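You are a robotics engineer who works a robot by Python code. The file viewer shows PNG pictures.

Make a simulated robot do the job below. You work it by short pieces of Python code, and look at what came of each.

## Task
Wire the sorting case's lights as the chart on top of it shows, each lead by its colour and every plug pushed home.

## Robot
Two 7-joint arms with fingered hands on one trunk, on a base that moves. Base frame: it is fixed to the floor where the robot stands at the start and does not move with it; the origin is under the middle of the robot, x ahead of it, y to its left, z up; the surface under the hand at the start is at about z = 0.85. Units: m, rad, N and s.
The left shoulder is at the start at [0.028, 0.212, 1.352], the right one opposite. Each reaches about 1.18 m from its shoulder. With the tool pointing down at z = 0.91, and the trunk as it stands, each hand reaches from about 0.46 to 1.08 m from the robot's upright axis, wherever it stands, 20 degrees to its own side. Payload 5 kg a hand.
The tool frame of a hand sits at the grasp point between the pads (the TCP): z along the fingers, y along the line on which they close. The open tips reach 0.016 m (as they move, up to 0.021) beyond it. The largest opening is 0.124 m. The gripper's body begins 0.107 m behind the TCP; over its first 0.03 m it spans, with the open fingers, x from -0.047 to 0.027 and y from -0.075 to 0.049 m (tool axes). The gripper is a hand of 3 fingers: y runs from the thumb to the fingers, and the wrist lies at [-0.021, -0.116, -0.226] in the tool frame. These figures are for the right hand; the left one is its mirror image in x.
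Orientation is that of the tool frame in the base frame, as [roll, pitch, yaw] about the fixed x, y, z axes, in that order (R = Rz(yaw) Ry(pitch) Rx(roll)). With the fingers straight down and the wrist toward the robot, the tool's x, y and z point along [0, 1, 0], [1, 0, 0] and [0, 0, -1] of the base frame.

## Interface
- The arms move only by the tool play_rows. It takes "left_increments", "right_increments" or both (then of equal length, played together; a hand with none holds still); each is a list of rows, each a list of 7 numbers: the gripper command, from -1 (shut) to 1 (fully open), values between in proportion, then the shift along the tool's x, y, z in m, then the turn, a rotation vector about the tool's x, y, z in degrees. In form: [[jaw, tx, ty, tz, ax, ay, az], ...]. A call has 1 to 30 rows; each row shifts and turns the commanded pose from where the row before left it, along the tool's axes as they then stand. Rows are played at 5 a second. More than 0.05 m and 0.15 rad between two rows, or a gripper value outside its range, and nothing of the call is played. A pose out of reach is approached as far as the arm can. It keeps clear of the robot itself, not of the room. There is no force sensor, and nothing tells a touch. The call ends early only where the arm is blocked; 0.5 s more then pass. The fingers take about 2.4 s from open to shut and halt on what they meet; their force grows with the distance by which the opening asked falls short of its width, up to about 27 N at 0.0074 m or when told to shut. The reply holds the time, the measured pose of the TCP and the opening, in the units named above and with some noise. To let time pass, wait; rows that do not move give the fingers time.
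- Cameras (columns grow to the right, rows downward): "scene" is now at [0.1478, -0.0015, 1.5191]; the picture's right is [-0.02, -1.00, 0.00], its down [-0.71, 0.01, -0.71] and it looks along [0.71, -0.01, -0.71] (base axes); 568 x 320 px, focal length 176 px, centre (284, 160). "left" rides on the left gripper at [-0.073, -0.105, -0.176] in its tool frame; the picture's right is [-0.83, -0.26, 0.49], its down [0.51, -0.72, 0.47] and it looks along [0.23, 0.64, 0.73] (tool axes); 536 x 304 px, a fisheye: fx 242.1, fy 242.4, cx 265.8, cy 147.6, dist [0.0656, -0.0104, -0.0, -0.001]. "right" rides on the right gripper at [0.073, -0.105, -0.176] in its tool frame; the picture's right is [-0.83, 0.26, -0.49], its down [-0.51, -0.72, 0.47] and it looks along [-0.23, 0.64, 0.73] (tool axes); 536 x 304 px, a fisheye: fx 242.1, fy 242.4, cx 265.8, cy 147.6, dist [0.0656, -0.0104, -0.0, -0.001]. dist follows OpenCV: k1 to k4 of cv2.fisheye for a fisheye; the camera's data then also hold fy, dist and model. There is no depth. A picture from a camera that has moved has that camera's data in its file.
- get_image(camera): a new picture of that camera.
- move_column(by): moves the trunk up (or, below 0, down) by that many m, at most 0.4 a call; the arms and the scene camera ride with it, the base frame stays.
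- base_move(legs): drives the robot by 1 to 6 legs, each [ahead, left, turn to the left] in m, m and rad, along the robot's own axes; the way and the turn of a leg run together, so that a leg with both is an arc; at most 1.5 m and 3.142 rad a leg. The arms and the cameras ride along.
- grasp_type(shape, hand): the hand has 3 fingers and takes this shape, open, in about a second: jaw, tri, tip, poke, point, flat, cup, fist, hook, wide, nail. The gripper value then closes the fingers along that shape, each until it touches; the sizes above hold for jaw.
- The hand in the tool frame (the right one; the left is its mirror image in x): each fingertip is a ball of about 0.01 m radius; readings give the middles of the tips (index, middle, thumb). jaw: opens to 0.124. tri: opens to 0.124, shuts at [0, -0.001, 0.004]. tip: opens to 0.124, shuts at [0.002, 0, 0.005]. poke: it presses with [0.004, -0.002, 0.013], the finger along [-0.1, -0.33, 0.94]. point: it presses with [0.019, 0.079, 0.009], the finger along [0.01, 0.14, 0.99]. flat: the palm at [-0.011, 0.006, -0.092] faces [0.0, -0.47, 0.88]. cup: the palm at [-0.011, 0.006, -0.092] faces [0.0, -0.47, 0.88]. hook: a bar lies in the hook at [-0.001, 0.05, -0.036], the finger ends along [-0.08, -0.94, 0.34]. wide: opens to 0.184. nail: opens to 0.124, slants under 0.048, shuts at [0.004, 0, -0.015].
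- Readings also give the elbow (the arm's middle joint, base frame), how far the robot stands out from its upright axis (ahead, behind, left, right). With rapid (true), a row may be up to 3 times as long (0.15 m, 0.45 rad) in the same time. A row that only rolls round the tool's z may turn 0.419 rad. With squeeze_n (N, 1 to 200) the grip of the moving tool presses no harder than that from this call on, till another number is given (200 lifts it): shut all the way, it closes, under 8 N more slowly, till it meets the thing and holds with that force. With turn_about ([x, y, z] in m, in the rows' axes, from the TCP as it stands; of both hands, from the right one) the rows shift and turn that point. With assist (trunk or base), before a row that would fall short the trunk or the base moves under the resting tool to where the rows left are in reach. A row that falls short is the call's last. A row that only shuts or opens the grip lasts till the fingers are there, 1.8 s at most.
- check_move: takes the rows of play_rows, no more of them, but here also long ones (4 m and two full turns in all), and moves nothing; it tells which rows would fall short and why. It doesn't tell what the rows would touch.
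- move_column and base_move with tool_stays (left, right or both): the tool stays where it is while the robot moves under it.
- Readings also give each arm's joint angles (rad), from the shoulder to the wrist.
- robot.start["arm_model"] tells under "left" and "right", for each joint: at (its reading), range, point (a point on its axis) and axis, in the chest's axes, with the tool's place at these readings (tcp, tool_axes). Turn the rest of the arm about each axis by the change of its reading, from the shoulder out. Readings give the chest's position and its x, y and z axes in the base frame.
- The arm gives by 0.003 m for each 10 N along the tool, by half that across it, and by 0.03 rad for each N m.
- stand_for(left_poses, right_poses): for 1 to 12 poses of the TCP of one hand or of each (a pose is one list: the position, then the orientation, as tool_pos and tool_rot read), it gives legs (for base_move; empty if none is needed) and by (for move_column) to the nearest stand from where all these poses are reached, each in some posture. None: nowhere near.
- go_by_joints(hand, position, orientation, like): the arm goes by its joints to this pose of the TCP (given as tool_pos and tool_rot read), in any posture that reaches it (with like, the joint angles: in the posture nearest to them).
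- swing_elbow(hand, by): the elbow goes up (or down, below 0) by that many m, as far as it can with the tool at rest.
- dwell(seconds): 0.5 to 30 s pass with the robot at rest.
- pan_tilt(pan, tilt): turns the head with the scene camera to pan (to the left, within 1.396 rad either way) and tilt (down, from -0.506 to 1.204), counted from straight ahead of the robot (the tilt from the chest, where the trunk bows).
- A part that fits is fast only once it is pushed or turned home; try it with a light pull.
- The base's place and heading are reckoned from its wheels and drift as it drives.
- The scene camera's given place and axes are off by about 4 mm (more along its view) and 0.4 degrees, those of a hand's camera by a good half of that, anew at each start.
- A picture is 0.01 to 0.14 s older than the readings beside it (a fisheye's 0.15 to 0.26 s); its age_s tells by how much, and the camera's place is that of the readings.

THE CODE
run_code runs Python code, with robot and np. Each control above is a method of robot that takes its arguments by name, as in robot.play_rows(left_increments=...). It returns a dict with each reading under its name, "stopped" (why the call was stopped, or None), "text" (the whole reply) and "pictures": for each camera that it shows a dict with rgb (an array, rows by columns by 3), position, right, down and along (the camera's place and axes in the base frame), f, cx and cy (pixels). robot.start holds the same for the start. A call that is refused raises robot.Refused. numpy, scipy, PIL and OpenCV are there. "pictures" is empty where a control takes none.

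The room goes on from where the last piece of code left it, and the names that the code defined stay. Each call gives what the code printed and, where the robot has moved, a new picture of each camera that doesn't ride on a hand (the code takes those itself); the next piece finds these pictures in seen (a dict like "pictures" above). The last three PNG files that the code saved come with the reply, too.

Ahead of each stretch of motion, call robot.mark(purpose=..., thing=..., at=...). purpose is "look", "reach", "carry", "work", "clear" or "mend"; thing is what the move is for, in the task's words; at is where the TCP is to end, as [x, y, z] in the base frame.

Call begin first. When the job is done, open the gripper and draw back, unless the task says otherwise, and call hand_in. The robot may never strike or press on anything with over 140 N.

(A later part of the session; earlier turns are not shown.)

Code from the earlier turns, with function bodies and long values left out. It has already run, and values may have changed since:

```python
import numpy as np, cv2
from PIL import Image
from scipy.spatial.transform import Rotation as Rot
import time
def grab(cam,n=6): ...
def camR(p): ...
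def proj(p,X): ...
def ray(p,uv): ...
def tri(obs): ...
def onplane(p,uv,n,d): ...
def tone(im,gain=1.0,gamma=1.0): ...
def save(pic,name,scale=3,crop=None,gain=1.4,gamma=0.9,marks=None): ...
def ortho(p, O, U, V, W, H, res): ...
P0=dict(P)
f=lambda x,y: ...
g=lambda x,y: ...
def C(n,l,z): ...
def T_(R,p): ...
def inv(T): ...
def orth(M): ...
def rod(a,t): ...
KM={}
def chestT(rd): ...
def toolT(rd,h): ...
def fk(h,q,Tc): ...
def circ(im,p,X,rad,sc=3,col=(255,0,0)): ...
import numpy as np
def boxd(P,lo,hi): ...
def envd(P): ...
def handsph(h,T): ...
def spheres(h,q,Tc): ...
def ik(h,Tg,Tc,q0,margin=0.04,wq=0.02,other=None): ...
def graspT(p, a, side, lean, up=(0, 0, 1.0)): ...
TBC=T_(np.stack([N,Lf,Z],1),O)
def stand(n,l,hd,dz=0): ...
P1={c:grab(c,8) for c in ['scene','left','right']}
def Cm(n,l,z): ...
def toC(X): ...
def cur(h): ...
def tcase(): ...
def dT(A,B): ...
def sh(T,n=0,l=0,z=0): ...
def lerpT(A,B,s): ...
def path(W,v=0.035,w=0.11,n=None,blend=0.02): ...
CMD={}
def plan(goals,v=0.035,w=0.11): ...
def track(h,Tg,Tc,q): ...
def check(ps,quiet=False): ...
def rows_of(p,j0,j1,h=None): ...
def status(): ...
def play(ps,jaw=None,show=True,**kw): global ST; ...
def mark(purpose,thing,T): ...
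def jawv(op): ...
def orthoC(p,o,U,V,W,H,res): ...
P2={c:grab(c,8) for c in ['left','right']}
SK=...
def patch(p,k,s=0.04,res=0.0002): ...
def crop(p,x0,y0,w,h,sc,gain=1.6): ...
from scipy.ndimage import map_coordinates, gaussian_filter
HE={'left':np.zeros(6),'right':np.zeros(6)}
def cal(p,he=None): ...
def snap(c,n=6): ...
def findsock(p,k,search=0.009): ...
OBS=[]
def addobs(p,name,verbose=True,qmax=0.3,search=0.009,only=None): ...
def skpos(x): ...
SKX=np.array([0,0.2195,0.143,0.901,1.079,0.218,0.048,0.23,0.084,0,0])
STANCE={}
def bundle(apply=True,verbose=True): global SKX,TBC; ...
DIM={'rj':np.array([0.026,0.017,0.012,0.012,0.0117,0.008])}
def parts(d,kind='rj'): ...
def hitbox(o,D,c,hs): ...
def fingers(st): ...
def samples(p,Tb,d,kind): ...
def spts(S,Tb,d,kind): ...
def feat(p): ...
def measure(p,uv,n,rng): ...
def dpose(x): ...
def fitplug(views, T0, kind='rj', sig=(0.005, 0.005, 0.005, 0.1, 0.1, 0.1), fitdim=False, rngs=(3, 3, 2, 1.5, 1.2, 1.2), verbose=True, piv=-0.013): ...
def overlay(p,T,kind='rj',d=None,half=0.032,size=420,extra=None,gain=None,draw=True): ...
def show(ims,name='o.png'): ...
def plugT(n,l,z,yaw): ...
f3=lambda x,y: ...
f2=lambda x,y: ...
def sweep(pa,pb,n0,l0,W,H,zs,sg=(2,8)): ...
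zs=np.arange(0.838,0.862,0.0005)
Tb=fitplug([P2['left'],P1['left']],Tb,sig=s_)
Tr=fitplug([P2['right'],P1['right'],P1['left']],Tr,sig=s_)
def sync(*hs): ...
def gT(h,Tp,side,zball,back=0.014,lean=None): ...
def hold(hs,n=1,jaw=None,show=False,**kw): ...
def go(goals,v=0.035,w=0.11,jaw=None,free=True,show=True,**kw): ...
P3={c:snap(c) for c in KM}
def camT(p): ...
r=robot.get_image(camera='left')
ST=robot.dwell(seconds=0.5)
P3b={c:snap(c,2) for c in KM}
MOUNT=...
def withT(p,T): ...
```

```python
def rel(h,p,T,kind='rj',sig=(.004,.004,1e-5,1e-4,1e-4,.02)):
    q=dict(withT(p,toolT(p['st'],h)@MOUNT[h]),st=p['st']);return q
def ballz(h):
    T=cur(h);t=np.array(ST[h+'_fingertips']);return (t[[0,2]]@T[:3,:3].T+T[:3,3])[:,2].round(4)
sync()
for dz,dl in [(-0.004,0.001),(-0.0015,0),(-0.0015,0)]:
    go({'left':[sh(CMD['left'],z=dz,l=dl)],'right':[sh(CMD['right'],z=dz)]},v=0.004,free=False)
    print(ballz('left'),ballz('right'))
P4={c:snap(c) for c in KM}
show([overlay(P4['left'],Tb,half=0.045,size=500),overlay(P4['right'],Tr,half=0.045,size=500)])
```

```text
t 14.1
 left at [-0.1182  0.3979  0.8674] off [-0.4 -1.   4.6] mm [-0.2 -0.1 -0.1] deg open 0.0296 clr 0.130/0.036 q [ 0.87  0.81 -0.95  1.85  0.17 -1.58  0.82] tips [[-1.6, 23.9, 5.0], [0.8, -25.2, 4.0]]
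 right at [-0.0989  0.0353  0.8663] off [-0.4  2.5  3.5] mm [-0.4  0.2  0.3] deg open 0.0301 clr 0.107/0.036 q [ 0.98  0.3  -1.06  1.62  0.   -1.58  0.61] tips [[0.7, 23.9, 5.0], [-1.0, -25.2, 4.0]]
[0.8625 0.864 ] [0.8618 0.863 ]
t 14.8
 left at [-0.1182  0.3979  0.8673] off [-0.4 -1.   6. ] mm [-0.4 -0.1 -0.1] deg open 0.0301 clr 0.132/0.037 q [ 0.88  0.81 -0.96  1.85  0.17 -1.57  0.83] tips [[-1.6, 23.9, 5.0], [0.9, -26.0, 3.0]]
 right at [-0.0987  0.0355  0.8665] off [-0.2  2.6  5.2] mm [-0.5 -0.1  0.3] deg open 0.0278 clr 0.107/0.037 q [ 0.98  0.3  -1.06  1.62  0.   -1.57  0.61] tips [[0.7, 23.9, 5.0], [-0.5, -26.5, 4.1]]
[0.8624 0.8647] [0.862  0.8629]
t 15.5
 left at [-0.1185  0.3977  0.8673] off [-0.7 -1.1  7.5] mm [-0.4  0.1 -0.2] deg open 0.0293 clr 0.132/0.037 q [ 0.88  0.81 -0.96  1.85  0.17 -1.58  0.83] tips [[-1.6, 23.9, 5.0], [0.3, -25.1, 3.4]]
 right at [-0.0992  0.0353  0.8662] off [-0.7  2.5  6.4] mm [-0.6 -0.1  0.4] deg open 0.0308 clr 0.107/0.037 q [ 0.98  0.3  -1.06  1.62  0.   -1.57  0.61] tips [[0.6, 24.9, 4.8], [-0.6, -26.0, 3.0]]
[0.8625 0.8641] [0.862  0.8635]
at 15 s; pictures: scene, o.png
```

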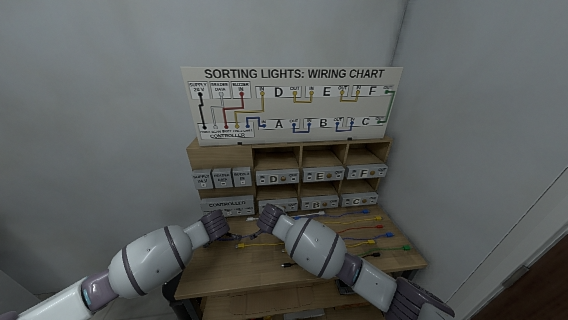

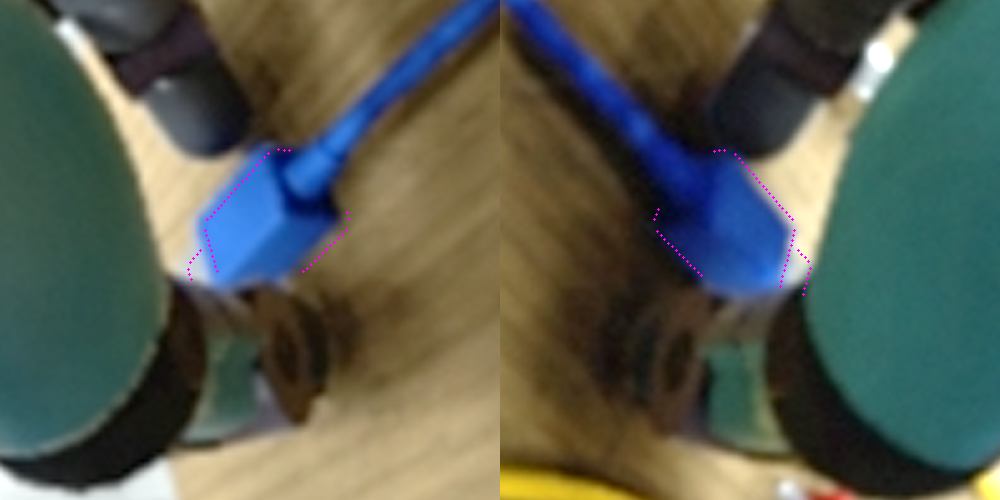

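```python
go({'left':[sh(CMD['left'],z=0.003)],'right':[sh(CMD['right'],z=0.003)]},v=0.004,free=False)
print(ballz('left'),ballz('right'))
for h in KM:
    F=inv(TBC)@fk(h,ST[h+'_joint angles'],chestT(ST))[0];print(F[:3,3].round(4),ST['chest position'])
```

```text
t 16.4
 left at [-0.116   0.3988  0.866 ] off [1.8 0.  3.2] mm [-0.3 -0.1 -0.2] deg open 0.0282 clr 0.131/0.036 q [ 0.88  0.81 -0.96  1.85  0.17 -1.58  0.83] tips [[-2.1, 22.0, 5.2], [0.2, -18.5, 2.1]]
 right at [-0.0984  0.0353  0.8665] off [0.1 2.5 3.7] mm [-0.4 -0.   0.2] deg open 0.0296 clr 0.109/0.038 q [ 0.98  0.3  -1.07  1.62  0.01 -1.58  0.61] tips [[1.4, 23.8, 5.2], [0.0, -25.8, 3.7]]
[0.8607 0.864 ] [0.8614 0.863 ]
[-0.1167  0.3987  0.8665] [0.0777, 0.0887, 1.3566]
[-0.0989  0.0347  0.8678] [0.0777, 0.0887, 1.3566]
at 16 s; pictures: scene
```

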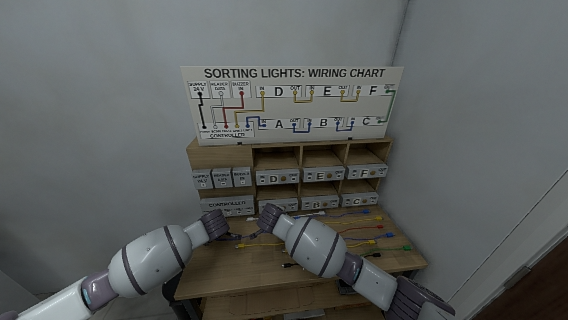

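```python
CMD['left']=sh(CMD['left'],0.0004,0.0016,-0.002);CMD['right']=sh(CMD['right'],0.0014,0.0006,-0.0014)
def go(goals,v=0.035,w=0.11,jaw=None,show=True,**kw):
    ps=plan(goals,v,w);return play(ps,jaw=jaw,show=show,**kw)
go({'left':[sh(CMD['left'],z=0.8665-CMD['left'][2,3])],'right':[sh(CMD['right'],z=0.8662-CMD['right'][2,3])]},v=0.004)
print(ballz('left'),ballz('right'))
P4={c:snap(c) for c in KM}
def tipsC(h,st=None):
    st=st or ST;T=inv(TBC)@toolT(st,h);return np.array(st[h+'_fingertips'])[[0,2]]@T[:3,:3].T+T[:3,3]
show([overlay(P4['left'],Tb,half=0.045,size=600,extra=tipsC('left')),overlay(P4['right'],Tr,half=0.045,size=600,extra=tipsC('right'))])
```

```text
t 18.2
 left at [-0.1166  0.3975  0.8675] off [ 0.8 -2.9  1. ] mm [0.1 0.1 0.1] deg open 0.0287 clr 0.133/0.037 q [ 0.88  0.82 -0.96  1.85  0.18 -1.58  0.82] tips [[-0.8, 24.6, 5.2], [-0.4, -26.1, 4.7]]
 right at [-0.098   0.0346  0.868 ] off [-0.9  1.2  1.8] mm [-0.2  0.1  0.2] deg open 0.0303 clr 0.109/0.038 q [ 0.98  0.3  -1.06  1.62  0.02 -1.58  0.61] tips [[0.5, 24.7, 5.2], [0.4, -26.2, 3.3]]
[0.8626 0.8631] [0.8633 0.8648]
at 18 s; pictures: scene, o.png
```

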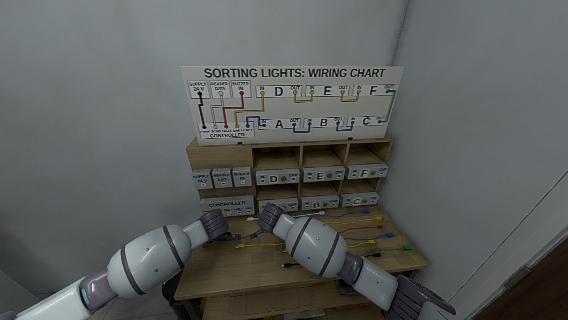

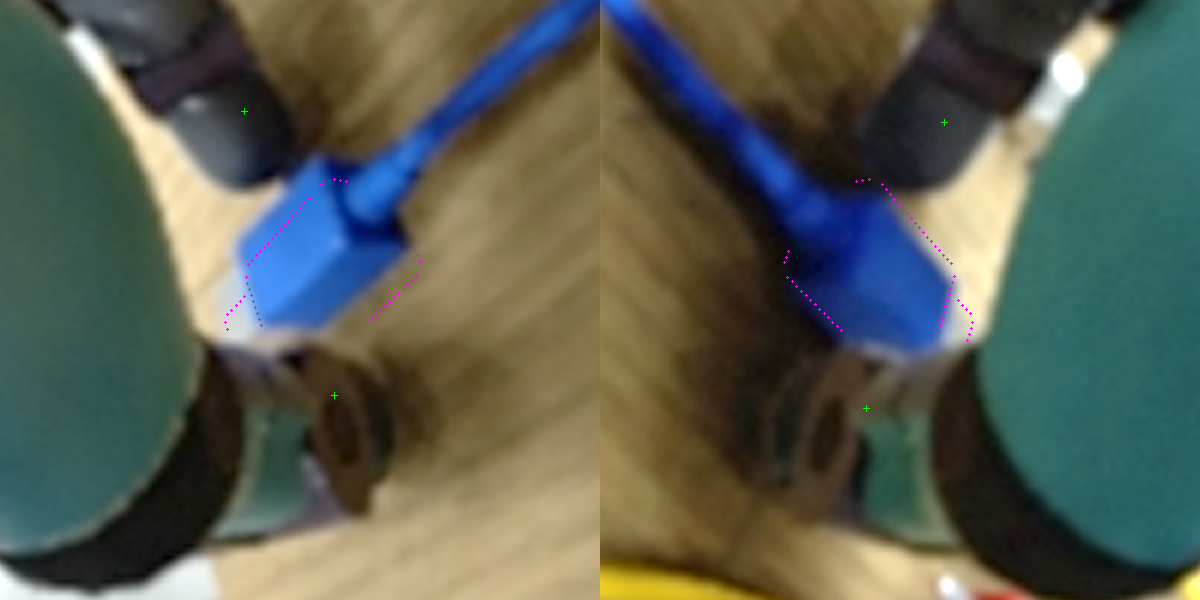

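```python
mark('reach','the blue lead',CMD['left'])
hold(['left','right'],1,jaw={'left':-1,'right':-1},squeeze_n=20,show=True)
P5={c:snap(c) for c in KM}
mark('carry','the blue lead',sh(CMD['left'],z=0.03))
go({'left':[sh(CMD['left'],z=0.03,l=-0.003)],'right':[sh(CMD['right'],z=0.03,l=0.003)]},v=0.008)
P6={c:snap(c) for c in KM}
def cropT(p,h=None,half=0.045,size=500,**k):
    h=h or p['cam'];T=inv(TBC)@toolT(p['st'],h);return overlay(p,T,half=half,size=size,draw=False,**k)
Image.fromarray(np.vstack([np.hstack([cropT(PP[c]) for c in KM]) for PP in(P5,P6)])).save('o.png')
```

```text
t 19.9
 left at [-0.117   0.4     0.8677] off [ 0.5 -0.4  1.2] mm [-0.1  0.  -0.2] deg open 0.0073 clr 0.133/0.039 q [ 0.88  0.82 -0.96  1.85  0.18 -1.58  0.82] tips [[-4.3, 15.6, 5.6], [0.9, -14.8, 3.0]]
 right at [-0.0973  0.0345  0.868 ] off [-0.2  1.1  1.8] mm [-0.4  0.1  0.2] deg open 0.0108 clr 0.109/0.038 q [ 0.98  0.3  -1.06  1.63  0.01 -1.58  0.61] tips [[2.1, 14.9, 5.3], [-0.6, -14.9, 3.2]]
t 22.2
 left at [-0.1178  0.3971  0.8966] off [-0.4 -0.3  0.1] mm [ 0.2 -0.1  0.2] deg open 0.0057 clr 0.153/0.062 q [ 0.9   0.82 -0.94  1.89  0.21 -1.63  0.8 ] tips [[-2.4, 13.8, 6.7], [-1.1, -17.6, 3.5]]
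 right at [-0.097   0.0369  0.8962] off [0.1 0.5 0. ] mm [-0.   0.1  0.1] deg open 0.0102 clr 0.128/0.049 q [ 1.    0.3  -1.04  1.66  0.04 -1.63  0.58] tips [[2.8, 14.7, 4.7], [0.7, -16.3, 2.6]]
at 22 s; pictures: scene, o.png
```

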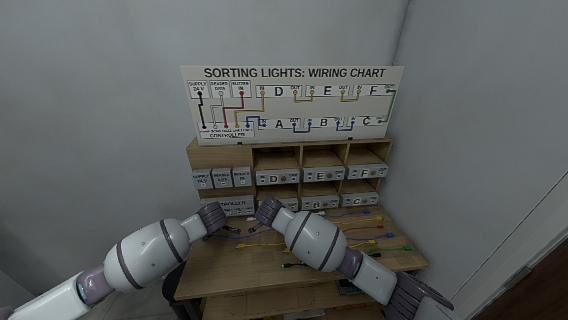

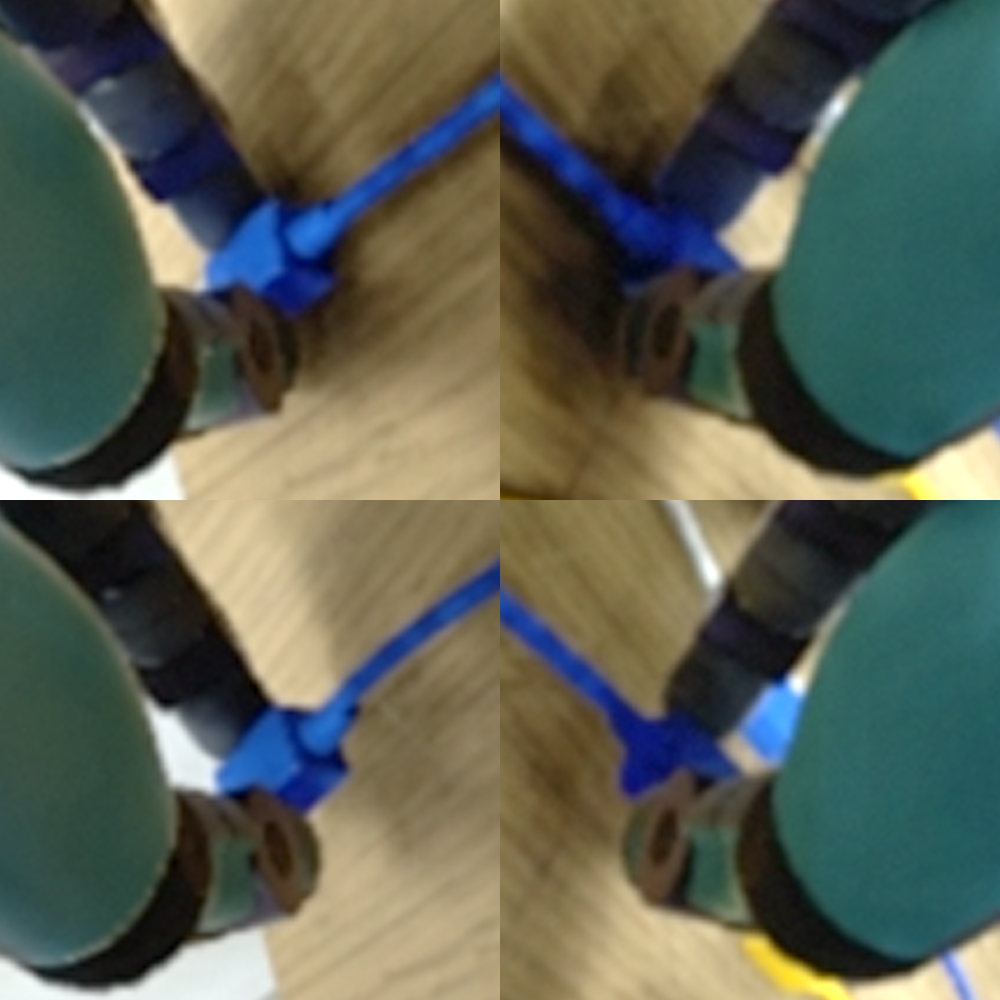

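```python
lib7='''
def meanT(A,B,s=0.5): return lerpT(A,B,s)
def fuse(p):
    # average the given camera pose with the one from the tool reading
    raw=p.get('raw',p)
    if raw.get('fused') or raw['cam']=='scene': return raw
    h=raw['cam'];T=meanT(camT(raw),toolT(raw['st'],h)@MOUNT[h]);raw['given']=camT(raw)
    raw['position']=T[:3,3];raw['right'],raw['down'],raw['along']=T[:3,:3].T;raw['fused']=True;raw['dx']=np.zeros(6);return raw
def cal(p,he=None,dx=None):
    if p['cam']=='scene': return p
    raw=p.get('raw',p);he=HE[p['cam']] if he is None else he;dx=raw.get('dx',np.zeros(6)) if dx is None else dx
    q=dict(raw);R=camR(raw);R2=R@Rot.from_rotvec(he[3:]+dx[3:]).as_matrix()
    q['position']=raw['position']+R@(he[:3]+dx[:3]);q['right'],q['down'],q['along']=R2.T;q['raw']=raw;return q
def snap(c,n=6):
    p=grab(c,n);p['st']=ST;return cal(fuse(p))
def mountT(h,he=None):
    he=HE[h] if he is None else he;return MOUNT[h]@T_(Rot.from_rotvec(he[3:]).as_matrix(),he[:3])
def toolOf(p):
    p=cal(p);return inv(TBC)@T_(camR(p),p['position'])@inv(mountT(p['cam']))
def camAt(h,T,base=None):
    M=TBC@T@mountT(h);q={k:P0[h][k] for k in('f','fy','cx','cy','dist','model','cam')};q['position']=M[:3,3];q['right'],q['down'],q['along']=M[:3,:3].T;return q
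TIPOBS=[]
SP,SR=0.0008,0.0012
def bundle(apply=True,verbose=True):
    global TBC,SKX
    names=sorted(set(STANCE.get(o['name'],'now') for o in OBS)-{'now'})
    groups={}
    for o in OBS: groups.setdefault(o['name'],[]).append(o)
    gl=list(groups);n0=26+3*len(names)
    def gres(x,gi):
        G=groups[gl[gi]];h=G[0]['p']['cam'];he=x[:6] if h=='left' else x[6:12];dx=x[n0+6*gi:n0+6*gi+6];p=cal(G[0]['p'],he,dx)
        T=TBC@T_(rod(np.array([0,0,1.]),x[14]),[x[12],x[13],0]);s=STANCE.get(gl[gi],'now');sk=skpos(x[15:26])
        if s!='now':
            y=x[26+3*names.index(s):][:3];T=T@T_(rod(np.array([0,0,1.]),y[2]),[y[0],y[1],0])
        X=np.array([[0,*sk[o['k']]] for o in G])@T[:3,:3].T+T[:3,3]
        e=(proj(p,X)-np.array([o['uv'] for o in G])).ravel()/0.12
        return np.r_[np.sign(e)*np.sqrt(4*np.log1p(e*e/4)),dx[:3]/SP,dx[3:]/SR]
    def pres(x):
        out=[x[:3]/0.002,x[3:6]/0.004,x[6:9]/0.002,x[9:12]/0.004,[x[15]/1e-5],x[24:26]/0.001,x[26:n0]/0.03]
        for h,X,uv in TIPOBS:
            M=mountT(h,x[:6] if h=='left' else x[6:12]);q=dict(P0[h]);q['position']=M[:3,3];q['right'],q['down'],q['along']=M[:3,:3].T;out.append((proj(q,X)-uv)/1.0)
        return np.concatenate(out)
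    x=np.r_[HE['left'],HE['right'],0,0,0,SKX,np.zeros(3*len(names)),np.concatenate([groups[g][0]['p'].get('dx',np.zeros(6)) for g in gl])]
    for it in range(7):
        H=np.zeros((len(x),len(x)));b=np.zeros(len(x))
        for gi in range(-1,len(gl)):
            f=pres if gi<0 else (lambda x:gres(x,gi));idx=list(range(n0))+([] if gi<0 else list(range(n0+6*gi,n0+6*gi+6)));r0=f(x);J=np.zeros((len(r0),len(idx)))
            for j,i in enumerate(idx):
                y=x.copy();y[i]+=1e-6;J[:,j]=(f(y)-r0)/1e-6
            H[np.ix_(idx,idx)]+=J.T@J;b[idx]+=J.T@r0
        x=x-(0.7 if it<3 else 1)*np.linalg.solve(H+1e-3*np.eye(len(x)),b)
    if verbose:
        sd=np.sqrt(np.diag(np.linalg.inv(H)));E=[gres(x,gi) for gi in range(len(gl))]
        print('rms px',(0.12*np.sqrt(np.mean(np.concatenate([e[:-6] for e in E])**2))).round(3),'pose dev',np.sqrt((np.array([e[-6:] for e in E])**2).mean(0)).round(2),'tip',pres(x)[-2*len(TIPOBS):].round(1))
        print('HE',(x[:12]*1e3).round(1),'sd',(sd[:12]*1e3).round(1));print('case',(x[12:15]*1e3).round(1),'sk',(x[15:26]*1e3).round(1).tolist(),'sdz',(sd[18]*1e3).round(1))
    if apply:
        HE['left']=x[:6];HE['right']=x[6:12];old=TBC;TBC=TBC@T_(rod(np.array([0,0,1.]),x[14]),[x[12],x[13],0]);SKX=x[15:26];SK.update(skpos(SKX))
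        for gi,g in enumerate(gl): groups[g][0]['p']['dx']=x[n0+6*gi:n0+6*gi+6]
        for h in CMD: CMD[h]=inv(TBC)@old@CMD[h]
'''
exec(lib7)
for c in KM:
    P0[c]['st']=robot.start
    for PP in(P0,P2,P3,P4,P5,P6): fuse(PP[c])
for c in KM:
    for nm,PP in(('P3',P3),('P4',P4),('P5',P5),('P6',P6)): addobs(cal(PP[c]),nm+c)
ims=[]
for h in KM:
    p=P3[h]['raw'];x0=245;y0=150
    ims.append(crop(p,x0,y0,50,50,12,gain=3.0))
    q=dict(P0[h]);M=MOUNT[h];q['position']=M[:3,3];q['right'],q['down'],q['along']=M[:3,:3].T
    X=np.array([-0.0013 if h=='left' else 0.0013,0.0242,0.005]);uv=proj(q,X);print(h,uv,(uv-[x0,y0]+.5)*12,0.009/np.linalg.norm(X-M[:3,3])*242*12)
    cv2.circle(ims[-1],tuple(((uv-[x0,y0]+.5)*12).astype(int)),int(0.009/np.linalg.norm(X-M[:3,3])*242*12),(255,0,255),1)
show(ims)
```

```text
P3left SCAN(-0.2,1.5|0.06) BUZZ(-0.2,1.4|0.10) SUP(-0.9,0.5|0.09)
P4left SCAN(-1.3,1.1|0.07) BUZZ(-1.3,1.0|0.11) SUP(-1.9,0.4|0.09)
P5left SCAN(-0.5,1.7|0.05) BUZZ(-0.4,1.7|0.10) SUP(-1.0,0.4|0.09)
P6left SCAN(-0.9,3.6|0.06) BUZZ(-0.8,3.6|0.12) L2(-0.6,3.5|0.04) SUP(-1.2,2.8|0.10)
P3right Ain(-1.0,0.1|0.03) Bout(-0.5,0.2|0.08) Cin(-1.4,0.2|0.09) Cout(-2.0,0.1|0.13) Dout(-1.0,-0.2|0.05)
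P4right Ain(-0.7,0.9|0.03) Bout(-1.0,0.9|0.08) Cin(-2.1,0.9|0.09) Cout(-3.3,0.7|0.11) Dout(-0.7,0.6|0.06)
P5right Ain(0.1,-0.1|0.03) Bout(1.3,0.1|0.07) Cin(0.9,0.1|0.11) Cout(0.6,-0.1|0.09) Dout(0.6,-0.6|0.06)
P6right Ain(-1.5,1.0|0.04) Bout(-1.2,0.7|0.09) Cin(-2.2,0.7|0.08) Cout(-2.6,0.5|0.08)
left [261.23580385 177.36780586] [200.82964618 334.41367037] 111.85735757422002
right [270.36419615 177.36780586] [310.37035382 334.41367037] 111.85735757422002
at 22 s; pictures: o.png
```

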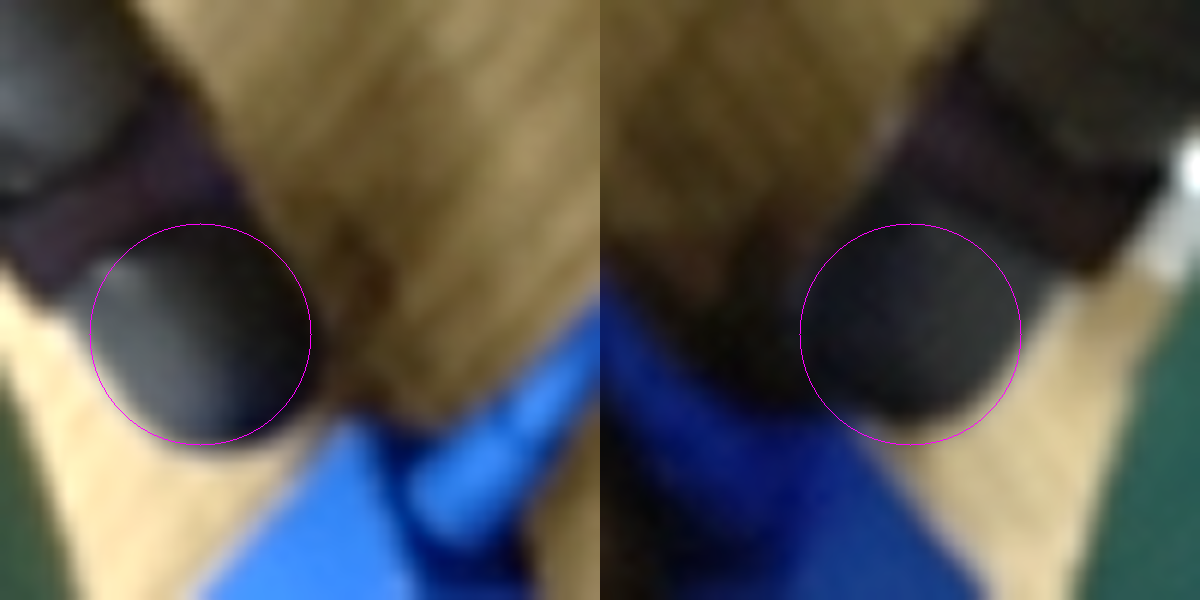

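```python
TIPOBS[:]=[('left',np.array([-0.0013,0.0242,0.005]),np.array([261.24+1.2,177.37+0.8])),('right',np.array([0.0013,0.0242,0.005]),np.array([270.36-2.0,177.37-1.3]))]
bundle()
print(sweep(P2['left'],P1['left'],-0.04,0.42,0.15,0.06,zs),sweep(P2['left'],P1['left'],-0.135,0.43,0.13,0.08,zs),sweep(P2['right'],P1['right'],-0.035,0.18,0.12,0.05,zs),sweep(P2['right'],P1['left'],-0.035,0.18,0.12,0.05,zs),sweep(P2['right'],P3['right'],-0.035,0.18,0.10,0.05,zs),sweep(P2['left'],P3['left'],-0.04,0.37,0.08,0.06,zs))
for h in KM: print([toolOf(PP[h])[:3,3].round(4) for PP in(P3,P4,P5,P6)],CMD[h][:3,3].round(4))
```

```text
rms px 0.284 pose dev [0.93 1.45 0.93 0.98 0.72 0.87] tip [-0.5 -0.3  0.6  0.1]
HE [-0.8  0.3  0.3  3.  -0.1 -2.2  0.5  1.3  5.5 -1.9  4.3  2.8] sd [0.8 0.7 0.9 1.5 1.3 1.5 0.7 0.7 1.  1.5 1.  1.2]
case [ 5.  -4.8  5. ] sk [0.0, 220.7, 144.3, 896.7, 1077.4, 221.5, 49.0, 233.5, 86.3, -0.1, -0.5] sdz 0.8
(np.float64(0.845), np.float64(0.56)) (np.float64(0.838), np.float64(0.36)) (np.float64(0.8505), np.float64(0.65)) (np.float64(0.8505), np.float64(0.71)) (np.float64(0.8505), np.float64(0.73)) (np.float64(0.862), np.float64(0.76))
[array([-0.1198,  0.4025,  0.8675]), array([-0.1205,  0.4053,  0.8675]), array([-0.1212,  0.4065,  0.8689]), array([-0.1213,  0.4036,  0.8952])] [-0.1204  0.4028  0.8965]
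[array([-0.1037,  0.039 ,  0.8676]), array([-0.103 ,  0.0386,  0.8672]), array([-0.1032,  0.0386,  0.8685]), array([-0.103 ,  0.0423,  0.8961])] [-0.1018  0.0418  0.8962]
at 22 s; pictures: none, as the robot has not moved
```

```python
def resid(names=None):
    G={}
    for o in OBS: G.setdefault(o['name'],[]).append(o)
    for nm,g in G.items():
        if nm in STANCE or (names and nm not in names): continue
        p=cal(g[0]['p']);print(nm,(p['dx']*1e3).round(1),' '.join('%s(%.1f,%.1f)'%(o['k'],*(proj(p,Cm(0,*SK[o['k']]))-o['uv'])) for o in g))
resid()
for h in KM:
    q=snap(h);print(h,np.abs(q['rgb']-P6[h]['rgb']).mean(),cv2.phaseCorrelate(q['rgb'][10:140,300:480].mean(2).astype(float),P6[h]['rgb'][10:140,300:480].mean(2).astype(float)),q['raw']['given'][:3,3]-P6[h]['raw']['given'][:3,3])
```

```text
P1left [ 0.1 -2.4 -0.1 -0.1 -0.9  2.2] SCAN(0.1,-0.0) L2(-0.0,0.0) L1(0.0,0.0) Ain(-0.0,0.0) Aout(0.0,0.0) Bin(-0.0,0.2) Bout(-0.1,0.0) Cin(-0.0,0.2) SUP(-0.0,-0.0) DATA(0.0,-0.1) BZin(0.0,-0.0) Din(-0.0,-0.1) Dout(-0.0,-0.1) Ein(0.0,-0.1)
P1right [ 1.4 -1.7 -1.4  2.6  1.8  1.1] L2(0.1,-0.0) L1(0.0,-0.1) Ain(0.1,-0.0) Aout(-0.0,0.0) Bin(0.1,-0.0) Bout(0.1,0.0) BZin(-0.1,0.1) Din(-0.1,-0.1) Dout(-0.1,-0.1) Ein(0.1,0.0) Eout(-0.0,0.0)
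P2left [-0.4  1.3 -0.1 -0.7 -0.4 -0. ] SCAN(-0.0,-3.6) BUZZ(0.0,-3.7) L2(0.0,-3.7) SUP(0.1,-4.4)
P2right [ 0.1 -0.1 -0.2 -0.9  0.9 -0.5] Ain(-0.0,-0.0) Cin(0.1,0.1) Cout(0.0,-0.0) Dout(-0.1,-0.0)
P3left [-0.  -1.4 -0.7  0.8 -0.2  0.5] SCAN(0.0,-1.2) BUZZ(0.0,-1.2) SUP(0.0,-1.5)
P4left [-0.8  0.9  0.4 -0.5 -0.4 -0.3] SCAN(0.0,-3.3) BUZZ(0.0,-3.4) SUP(0.1,-3.8)
P5left [ 0.1  1.1 -0.5 -0.5 -0.2 -0.1] SCAN(-0.0,-3.6) BUZZ(0.1,-3.7) SUP(0.1,-4.3)
P6left [ 1.1  1.1  0.9 -0.7  0.7  0.3] SCAN(-0.0,-2.9) BUZZ(0.0,-3.0) L2(0.0,-2.9) SUP(0.1,-3.7)
P3right [ 0.2 -0.2 -0.  -0.2 -0.4  0.2] Ain(0.0,-0.0) Bout(0.0,0.2) Cin(-0.0,-0.0) Cout(-0.0,-0.1) Dout(-0.0,-0.0)
P4right [-0.3  0.3  0.6  0.7 -0.7 -0.1] Ain(0.0,0.0) Bout(-0.0,0.1) Cin(-0.0,-0.0) Cout(0.0,-0.1) Dout(0.0,-0.0)
P5right [ 0.7  0.7  0.2 -0.4  0.   0.6] Ain(0.0,-0.0) Bout(0.0,0.1) Cin(-0.0,-0.0) Cout(0.0,-0.1) Dout(-0.0,0.0)
P6right [-0.6 -0.2 -0.2  0.4 -0.3 -0.4] Ain(-0.0,-0.0) Bout(0.1,0.1) Cin(-0.1,-0.1) Cout(0.0,-0.0)
left 0.5777005 ((-0.010648590763693733, 0.4923093327103487), 1.0100264064009568) [0. 0. 0.]
right 1.8134423 ((0.015160597031425027, 0.49111749172385544), 1.0045693465780925) [0. 0. 0.]
at 22 s; pictures: none, as the robot has not moved
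```

```python
lib7=lib7.replace("return np.r_[np.sign(e)*np.sqrt(4*np.log1p(e*e/4)),dx[:3]/SP,dx[3:]/SR]","return np.r_[e*WT.get(gi,1.0),dx[:3]/SP,dx[3:]/SR]").replace("    for it in range(7):\n","    WT={}\n    for it in range(5):\n        if it>=2:\n            WT.clear();WT.update({gi:1/np.sqrt(1+gres(x,gi)[:-6]**2/4) for gi in range(len(gl))})\n").replace("(0.7 if it<3 else 1)*","")
tp=list(TIPOBS);exec(lib7);TIPOBS[:]=tp
bundle();resid(['P2left','P6left','P1left'])
zs=np.arange(0.842,0.862,0.0005)
print(sweep(P2['left'],P1['left'],-0.04,0.42,0.15,0.06,zs),sweep(P2['left'],P1['left'],-0.135,0.43,0.13,0.08,zs),sweep(P2['right'],P1['right'],-0.035,0.18,0.12,0.05,zs),sweep(P2['right'],P1['left'],-0.035,0.18,0.12,0.05,zs),sweep(P2['right'],P3['right'],-0.035,0.18,0.10,0.05,zs),sweep(P2['left'],P3['left'],-0.04,0.37,0.08,0.06,zs))
for h in KM: print([toolOf(PP[h])[:3,3].round(4) for PP in(P3,P4,P5,P6)],CMD[h][:3,3].round(4))
```

```text
rms px 0.041 pose dev [0.64 0.61 0.51 0.53 0.41 0.36] tip [ 0.2 -0.5  1.4  0.4]
HE [-0.9 -0.4 -0.9  0.3 -1.9 -1.3 -0.3  1.3  3.5  0.3  4.4  1.9] sd [0.7 0.7 0.8 1.3 1.1 1.3 0.7 0.7 0.9 1.3 0.9 1.2]
case [-1.9  2.3  2.1] sk [-0.0, 220.0, 143.9, 897.3, 1077.4, 220.9, 49.0, 232.8, 86.1, -0.1, -0.2] sdz 0.7
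P1left [ 0.5 -0.3  0.1  0.2 -0.4  0.3] SCAN(0.1,-0.1) L2(-0.0,0.0) L1(0.0,-0.1) Ain(0.0,-0.0) Aout(0.0,-0.0) Bin(-0.0,0.1) Bout(-0.1,-0.0) Cin(-0.0,0.1) SUP(-0.0,0.1) DATA(0.0,0.0) BZin(0.0,0.0) Din(-0.0,-0.0) Dout(-0.0,-0.0) Ein(0.0,-0.0)
P2left [-0.4  0.  -0.2 -0.1 -0.1 -0.1] SCAN(-0.0,0.0) BUZZ(0.0,0.1) L2(-0.0,-0.1) SUP(0.0,-0.0)
P6left [ 1.   0.5  0.9 -0.7  0.6  0.6] SCAN(0.0,0.0) BUZZ(0.0,0.1) L2(-0.0,-0.0) SUP(0.0,-0.0)
(np.float64(0.851), np.float64(0.71)) (np.float64(0.8515), np.float64(0.8)) (np.float64(0.8515), np.float64(0.65)) (np.float64(0.8515), np.float64(0.71)) (np.float64(0.851), np.float64(0.74)) (np.float64(0.852), np.float64(0.89))
[array([-0.118 ,  0.4016,  0.8672]), array([-0.1172,  0.4029,  0.8678]), array([-0.1177,  0.4039,  0.8693]), array([-0.1181,  0.4013,  0.8954])] [-0.1176  0.4008  0.8965]
[array([-0.1018,  0.0368,  0.8674]), array([-0.1011,  0.0364,  0.867 ]), array([-0.1013,  0.0364,  0.8683]), array([-0.1012,  0.0401,  0.8958])] [-0.0998  0.0397  0.8962]
at 22 s; pictures: none, as the robot has not moved
```

```python
ZT=0.8514
s_=(.003,.003,.0003,.003,.003,.1)
def atz(T,z): T=T.copy();T[2,3]=z;return T
Ty=plugT(-0.162,0.262,0.858,90.5);Tb=plugT(-0.119,0.413,0.858,93);Tr=plugT(-0.1,0.022,0.858,-87)
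Ty,d=fitplug([P2['left'],P1['left']],Ty,sig=s_,fitdim=True,rngs=(6,4,3,2,1.5,1.2))
Tb,d2=fitplug([P2['left'],P1['left'],P3['left']],Tb,sig=s_,fitdim=True,rngs=(5,4,3,2,1.5,1.2))
Tr,d3=fitplug([P2['right'],P1['right'],P1['left'],P3['right']],Tr,sig=s_,fitdim=True,rngs=(5,4,3,2,1.5,1.2))
show([overlay(P2['left'],Ty,d=d),overlay(P2['left'],Tb,d=d2),overlay(P2['right'],Tr,d=d3)])
```

```text
plug [-0.1632  0.2615  0.858 ] rpy [-0.   0.  90.8] d [-0.5  1.1  0. ] [-0.   0.   0.3] sd [0.11 0.11 0.27] [0.2 0.2 0.2] n [117, 38] rms 0.32 [25.4 15.2 14.  11.1 10.8 11.9]
plug [-0.1206  0.4136  0.858 ] rpy [-0.   0.  93.5] d [ 0.7  1.5 -0. ] [-0.   0.   0.5] sd [0.26 0.15 0.21] [0.2 0.2 0.4] n [78, 35, 60] rms 0.37 [25.1 15.7 13.  10.8 10.5 10.1]
plug [-0.0972  0.0173  0.8581] rpy [ -0.   -0.  -86.8] d [4.9 2.5 0.1] [-0.  -0.   0.2] sd [0.25 0.14 0.2 ] [0.2 0.2 0.5] n [76, 32, 29, 59] rms 0.53 [24.8 15.5 13.2 10.2 10.5 11.2]
at 22 s; pictures: o.png
```

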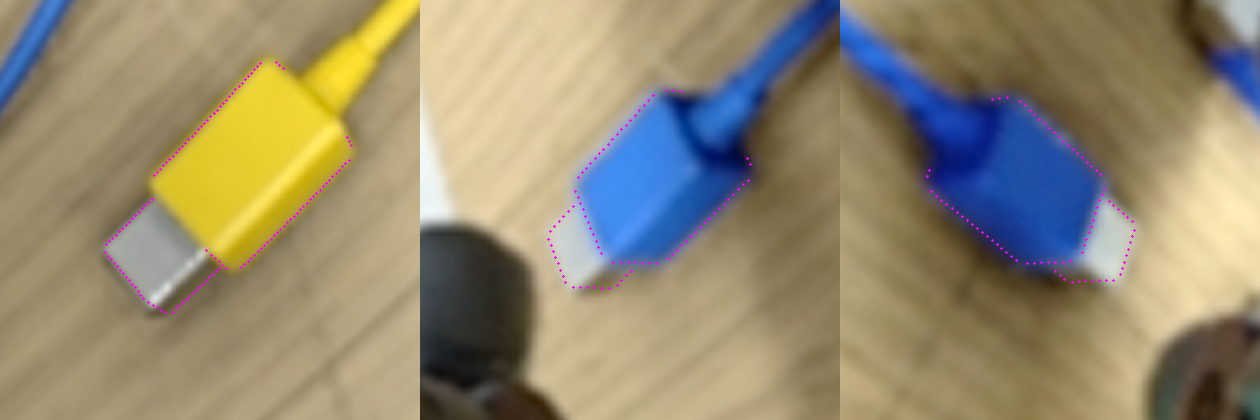

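```python
DIM['rj']=np.array([0.0253,0.0156,0.0133,0.011,0.0115,0.008])
lib8='''
_poly=np.array([(735,690),(750,630),(770,560),(790,500),(880,370),(960,270),(1000,225),(1080,228),(1300,315),(1500,430),(1608,380),(1608,912),(1400,912),(1380,850),(1230,770),(1130,610),(930,765),(860,765),(750,735)])/3
SELF={}
for h in KM:
    m=np.ones((304,536),np.uint8);pl=_poly.copy()
    if h=='left': pl[:,0]=534-pl[:,0];pl[:,1]+=3
    cv2.fillPoly(m,[pl.astype(np.int32)],0);m[[0,-1]]=0;m[:,[0,-1]]=0;yy,xx=np.mgrid[:304,:536];m[np.hypot(xx-266,yy-148)>285]=0
    SELF[h]=cv2.distanceTransform(m,cv2.DIST_L2,5)-cv2.distanceTransform(1-m,cv2.DIST_L2,5)
def selfd(h,uv):
    u=np.clip(uv[0],0,535);v=np.clip(uv[1],0,303);return map_coordinates(SELF[h],[[v],[u]],order=1)[0]-abs(u-uv[0])-abs(v-uv[1])
FS=np.array([[0,0.016,0.005,.0105],[0,0.022,-0.008,.011],[0,0.03,-0.025,.012],[0,0.036,-0.045,.013],[0,-0.017,0.004,.0105],[0,-0.026,-0.008,.012],[0,-0.036,-0.025,.015],[0,-0.045,-0.05,.018],[-0.014,0.02,-0.045,.016]])
def allsph(h,T):
    P,r=handsph(h,T);f=FS.copy()
    if h=='left': f[:,0]*=-1
    w=np.array([[-0.021 if h=='right' else 0.021,-0.116,-0.226]])
    return np.vstack([P,f[:,:3]@T[:3,:3].T+T[:3,3],w@T[:3,:3].T+T[:3,3]]),np.r_[r,f[:,3],0.075]
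def losd(c,X,P,r):
    v=X-c;L=np.linalg.norm(v);v=v/L;t=np.clip((P-c)@v,0,L);return (np.linalg.norm(P-c-t[:,None]*v,axis=1)-r).min()
OTH={'left':'right','right':'left'}
def viewinfo(ho,To,Th,X):
    q=camAt(ho,To);c=toC(q['position']);uv=proj(q,Cm(*X));P,r=allsph(OTH[ho],Th);d=c-X
    return dict(uv=uv,free=selfd(ho,uv),los=losd(c,np.array(X),P,r),dist=np.linalg.norm(d),dir=d/np.linalg.norm(d))
def obssearch(ho,Th,X,side,lean=28,want=None,holding=True,ntry=3000,seed=0,yaws=(-90,60),top=4,box=None,free_tilt=0):
    rng=np.random.default_rng(seed);hh=OTH[ho];Tc=tcase();X=np.array(X);oh=ik(hh,Th,Tc,np.array(ST[hh+'_joint angles']));sg=1 if ho=='right' else -1
    Ph,rh=allsph(hh,Th);ch=toC(camAt(hh,Th)['position'])-X;ch/=np.linalg.norm(ch)
    def mk(x):
        a=np.array([np.cos(np.radians(x[3])),sg*np.sin(np.radians(x[3])),0]);T=graspT(X+[x[0],-sg*x[1],x[2]],a,side,lean+x[4]);T[:3,:3]=Rot.from_rotvec(a*np.radians(x[5])*sg).as_matrix()@T[:3,:3];return T
    def cost(x):
        T=mk(x);v=viewinfo(ho,T,Th,X);P,r=allsph(ho,T)
        mut=(np.linalg.norm(P[:,None]-oh['P'][None],axis=2)-r[:,None]-oh['r'][None]).min();mut=min(mut,(np.linalg.norm(P[:,None]-Ph[None],axis=2)-r[:,None]-rh[None]).min())
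        env=(envd(P)-r).min();c=v['dist']*10+max(0,25-v['free'])*0.1+max(0,0.007-v['los'])*300+max(0,0.035-mut)*100+max(0,0.025-env)*100+max(0,0.3+v['dir'][0])*5+max(0,T[0,3]+0.05)*100
        c+=2*max(0,abs(v['dir']@ch)-0.4)+(x[4]**2+x[5]**2)*0.0003+abs(x[3])*0.002
        if want is not None: c+=2*np.linalg.norm(v['dir']-np.array(want)/np.linalg.norm(want))
        if holding: c+=max(0,np.linalg.norm(T[:3,3]-Th[:3,3])-0.23)*100
        return c
    lo=np.array([-0.25,-0.05,-0.03,yaws[0],-free_tilt-1e-3,-free_tilt-1e-3]);hi=np.array([-0.03,0.35,0.2,yaws[1],free_tilt+1e-3,free_tilt+1e-3])
    xs=lo+(hi-lo)*rng.random((ntry,6));cs=np.array([cost(x) for x in xs]);out=[]
    for i in np.argsort(cs)[:top]:
        x=xs[i];c=cs[i]
        for k in range(350):
            y=np.clip(x+(hi-lo)*rng.normal(size=6)*(0.05 if k<150 else 0.012),lo,hi);cy=cost(y)
            if cy<c: x,c=y,cy
        T=mk(x);o=ik(ho,T,Tc,np.array(ST[ho+'_joint angles']),other=(oh['P'],oh['r']));v=viewinfo(ho,T,Th,X)
        mut=(np.linalg.norm(o['P'][:,None]-oh['P'][None],axis=2)-o['r'][:,None]-oh['r'][None]).min()
        print('c %.2f'%c,x.round(3).tolist(),'uv',v['uv'].round(),'free %.0f los %.3f dist %.3f'%(v['free'],v['los'],v['dist']),v['dir'].round(2),'ik err %.3f arm %.3f lim %.2f mut %.3f'%(o['err'],o['arm'],o['lim'],mut));out.append(T)
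    return out
def sockT(k,gap=0.0,kind='rj'): return plugT(-gap-DIM[kind][3],SK[k][0],SK[k][1],0)
'''
exec(lib8)
G={}
for h,Tp in(('left',Tb),('right',Tr)):
    g0=inv(toolOf(P5[h]))@Tp;g0[1,3]=0
    T=fitplug([P6[h]],toolOf(P6[h])@g0,sig=(.002,.001,.001,.1,.1,.1),rngs=(4,3,2,1.5,1.2));G[h]=inv(toolOf(P6[h]))@T;print((G[h][:3,3]*1e3).round(1))
show([overlay(P6[h],toolOf(P6[h])@G[h],size=500) for h in KM])
Th=sockT('L1',0.005)@inv(G['left']);X=[-0.004,*SK['L1']]
t0=time.time();OB=obssearch('right',Th,X,1,ntry=1500);print(time.time()-t0)
OB2=obssearch('right',Th,X,1,ntry=1500,free_tilt=25)
```

```text
plug [-0.1189  0.4122  0.8836] rpy [-1.1  2.1 91.1] d [1.1 0.7 0. ] [-1.6  1.9 -2.3] sd [0.7  0.5  0.62] [2.3 1.3 1.2] n [28] rms 0.30 
[ 4.2 -0.2 15.5]
plug [-0.0992  0.0199  0.8857] rpy [ -3.4   0.4 -85. ] d [0.9 0.2 0.3] [-3.   0.3  1.7] sd [1.01 0.62 0.71] [4.1 4.1 3.5] n [15] rms 0.36 
[-13.2   0.6  18.4]
c 4.05 [-0.077, 0.056, 0.174, 42.382, 0.001, 0.0] uv [202. 243.] free 46 los 0.007 dist 0.389 [-0.29 -0.59  0.75] ik err 0.000 arm 0.035 lim 0.66 mut 0.068
c 4.06 [-0.058, 0.062, 0.175, 35.773, 0.0, 0.0] uv [203. 224.] free 43 los 0.007 dist 0.391 [-0.29 -0.59  0.75] ik err 0.000 arm 0.032 lim 0.68 mut 0.075
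c 3.95 [-0.099, 0.046, 0.167, 51.391, 0.001, -0.0] uv [197. 267.] free 36 los 0.007 dist 0.378 [-0.29 -0.59  0.75] ik err 0.000 arm 0.039 lim 0.44 mut 0.061
c 3.62 [-0.079, 0.15, 0.034, -87.318, -0.0, 0.001] uv [182.  28.] free 28 los 0.007 dist 0.243 [-0.78 -0.04  0.63] ik err 0.000 arm 0.127 lim 0.32 mut 0.036
3.5092978477478027
c 3.84 [-0.05, 0.024, 0.192, 42.408, 13.514, -0.38] uv [149. 215.] free 88 los 0.007 dist 0.364 [-0.29 -0.59  0.76] ik err 0.000 arm 0.040 lim 0.79 mut 0.053
c 3.90 [-0.048, 0.043, 0.178, 35.802, 5.189, 2.069] uv [180. 221.] free 67 los 0.007 dist 0.373 [-0.3  -0.59  0.75] ik err 0.000 arm 0.034 lim 0.66 mut 0.063
c 3.83 [-0.052, 0.021, 0.198, 39.986, 11.027, 6.394] uv [145. 233.] free 70 los 0.007 dist 0.364 [-0.29 -0.59  0.76] ik err 0.000 arm 0.037 lim 0.51 mut 0.055
c 4.05 [-0.069, 0.059, 0.175, 40.295, 0.104, -1.172] uv [203. 233.] free 43 los 0.007 dist 0.391 [-0.29 -0.59  0.76] ik err 0.000 arm 0.038 lim 0.47 mut 0.070
at 22 s; pictures: o.png
```

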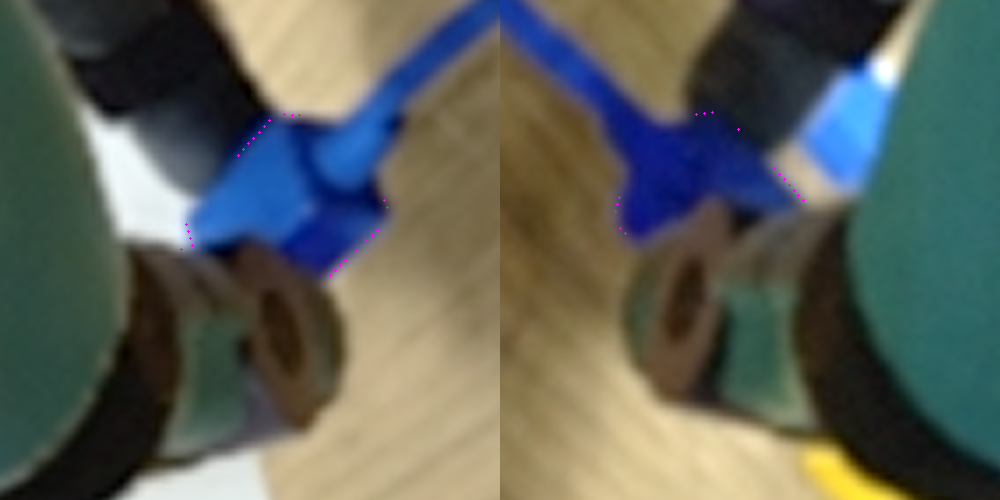

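```python
OB=obssearch('right',Th,X,1,ntry=1500,free_tilt=20,yaws=(-120,-45))
OB=obssearch('right',Th,X,1,ntry=1500,free_tilt=20,yaws=(-120,-45),want=(-0.85,-0.3,0.35))
```

```text
c 3.41 [-0.081, 0.177, 0.031, -108.998, -5.875, 14.478] uv [84. 39.] free 39 los 0.007 dist 0.213 [-0.78 -0.04  0.63] ik err 0.000 arm 0.115 lim 0.25 mut 0.036
c 3.32 [-0.073, 0.148, -0.004, -99.55, -8.573, 4.985] uv [158.  30.] free 30 los 0.007 dist 0.208 [-0.8  -0.03  0.6 ] ik err 0.000 arm 0.120 lim 0.36 mut 0.036
c 3.45 [-0.07, 0.162, 0.029, -95.058, -1.23, 6.327] uv [144.  28.] free 28 los 0.007 dist 0.223 [-0.78 -0.05  0.62] ik err 0.000 arm 0.128 lim 0.31 mut 0.044
c 3.99 [-0.06, 0.158, 0.123, -77.679, 18.784, 11.03] uv [121.  36.] free 36 los 0.007 dist 0.268 [-0.78 -0.04  0.63] ik err 0.000 arm 0.154 lim 0.31 mut 0.049
c 4.07 [-0.074, 0.167, 0.011, -106.155, -5.958, 13.973] uv [112.  30.] free 30 los 0.007 dist 0.201 [-0.82 -0.02  0.57] ik err 0.000 arm 0.113 lim 0.29 mut 0.037
c 4.52 [-0.099, 0.122, -0.005, -96.499, -18.201, -0.113] uv [191.  46.] free 46 los 0.007 dist 0.245 [-0.78 -0.04  0.63] ik err 0.000 arm 0.124 lim 0.40 mut 0.037
c 4.31 [-0.068, 0.165, 0.042, -91.953, 1.919, 5.908] uv [144.  25.] free 25 los 0.007 dist 0.230 [-0.78 -0.05  0.63] ik err 0.000 arm 0.127 lim 0.31 mut 0.048
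c 4.62 [-0.063, 0.16, 0.097, -82.081, 12.447, 10.51] uv [131.  39.] free 39 los 0.007 dist 0.259 [-0.78 -0.04  0.62] ik err 0.000 arm 0.148 lim 0.31 mut 0.049
at 22 s; pictures: none, as the robot has not moved
```

```python
def obsT(ho,k,x=(-0.075,0.152,0.012,-99,-6,6),lean=28):
    sg=1 if ho=='right' else -1;X=np.array([-0.004,*SK[k]]) if isinstance(k,str) else np.array(k)
    a=np.array([np.cos(np.radians(x[3])),sg*np.sin(np.radians(x[3])),0]);T=graspT(X+[x[0],-sg*x[1],x[2]],a,sg,lean+x[4]);T[:3,:3]=Rot.from_rotvec(a*np.radians(x[5])*sg).as_matrix()@T[:3,:3];return T
def Gnom(h,side,back=0.014,down=0.004,lean=28):
    T=gT(h,plugT(0,0,0,0),side,down,back,lean);return inv(T)
G['left']=Gnom('left',-1,0.0115,0.005)
Th=sockT('L1',0.012)@inv(G['left']);To=obsT('right','L1')
print(viewinfo('right',To,Th,X))
mid=graspT((-0.10,0.34,0.93),(np.cos(0.6),np.sin(0.6),0),-1,28)
ps=plan({'left':[mid,sh(Th,n=-0.03,z=0.01),Th],'right':[sh(CMD['right'],z=0.02),sh(To,l=-0.02,z=0.01),To]},v=0.025,w=0.10);o,mm,q=check(ps);print(q)
print(robot.check_move(left_increments=rows_of(ps['left'],0,-1),right_increments=rows_of(ps['right'],0,-1))['text'])
```

```text
{'uv': array([149.53685834,  33.28489424]), 'free': np.float64(33.28489303588867), 'los': np.float64(0.006324638273143765), 'dist': np.float64(0.2163866806348436), 'dir': array([-0.78644263, -0.01884227,  0.61737587])}
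rows 24 {'left': [0.048, 0.042, 0.381, 0.0], 'right': [0.127, 0.041, 0.318, 0.0]} (arm,hand,lim,err) mutual 0.017
{'left': array([ 1.21145754,  0.81890639, -1.21393953,  1.60207808,  1.35618703,
       -0.71656582, -0.98063644]), 'right': array([ 1.00308899,  0.2013975 , -1.0036501 ,  1.58093081, -0.07766402,
       -1.68564308,  0.7919191 ])}
every row is in reach
left fingertips at the last pose, as now bent (base frame): [[0.849, 0.241, 0.9], [0.824, 0.255, 0.975], [0.846, 0.271, 0.902]]
right fingertips at the last pose, as now bent (base frame): [[0.837, 0.1, 0.906], [0.811, 0.116, 0.98], [0.806, 0.099, 0.905]]
at 22 s; pictures: scene
```

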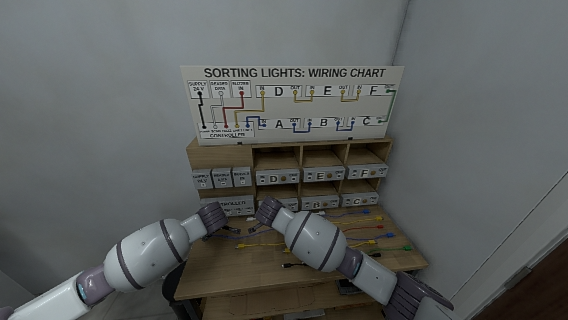

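```python
mid=graspT((-0.10,0.37,0.925),(np.cos(0.7),np.sin(0.7),0),-1,28)
ps=plan({'left':[mid,sh(Th,n=-0.03,z=0.01),Th],'right':[sh(CMD['right'],z=0.02,l=-0.01),sh(To,l=-0.03,z=0.01),To]},v=0.025,w=0.10);o,mm,q=check(ps)
mark('carry','the blue lead',Th)
play(ps)
P7={c:snap(c) for c in KM}
for c in KM: addobs(P7[c],'P7'+c)
save(P7['left'],'l.png',2,gain=1.3);save(P7['right'],'r.png',2,gain=1.3)
```

```text
rows 24 {'left': [0.048, 0.042, 0.381, 0.0], 'right': [0.127, 0.041, 0.321, 0.0]} (arm,hand,lim,err) mutual 0.017
t 28.1
 left at [-0.0371  0.2206  0.9068] off [-1.4  0.6  0.2] mm [-0.1 -0.  -0. ] deg open 0.0065 clr 0.049/0.044 q [ 1.2   0.82 -1.2   1.6   1.35 -0.73 -0.98] tips [[-3.0, 13.7, 6.7], [-0.4, -17.2, 2.7]]
 right at [-0.0792  0.0672  0.9088] off [-0.2 -1.8 -0.4] mm [-0.1  0.1 -0. ] deg open 0.0103 clr 0.128/0.042 q [ 1.    0.21 -1.01  1.58 -0.07 -1.68  0.8 ] tips [[2.8, 14.7, 4.7], [0.6, -15.5, 3.2]]
P7left L2(1.9,0.4|0.04) Dout(2.8,-0.3|0.08) Ein(3.6,-0.2|0.08)
P7right L1(-0.4,-1.6|0.11) Bout(-2.5,-1.6|0.20) Cin(-2.1,-1.7|0.06)
at 28 s; pictures: scene, l.png, r.png
```

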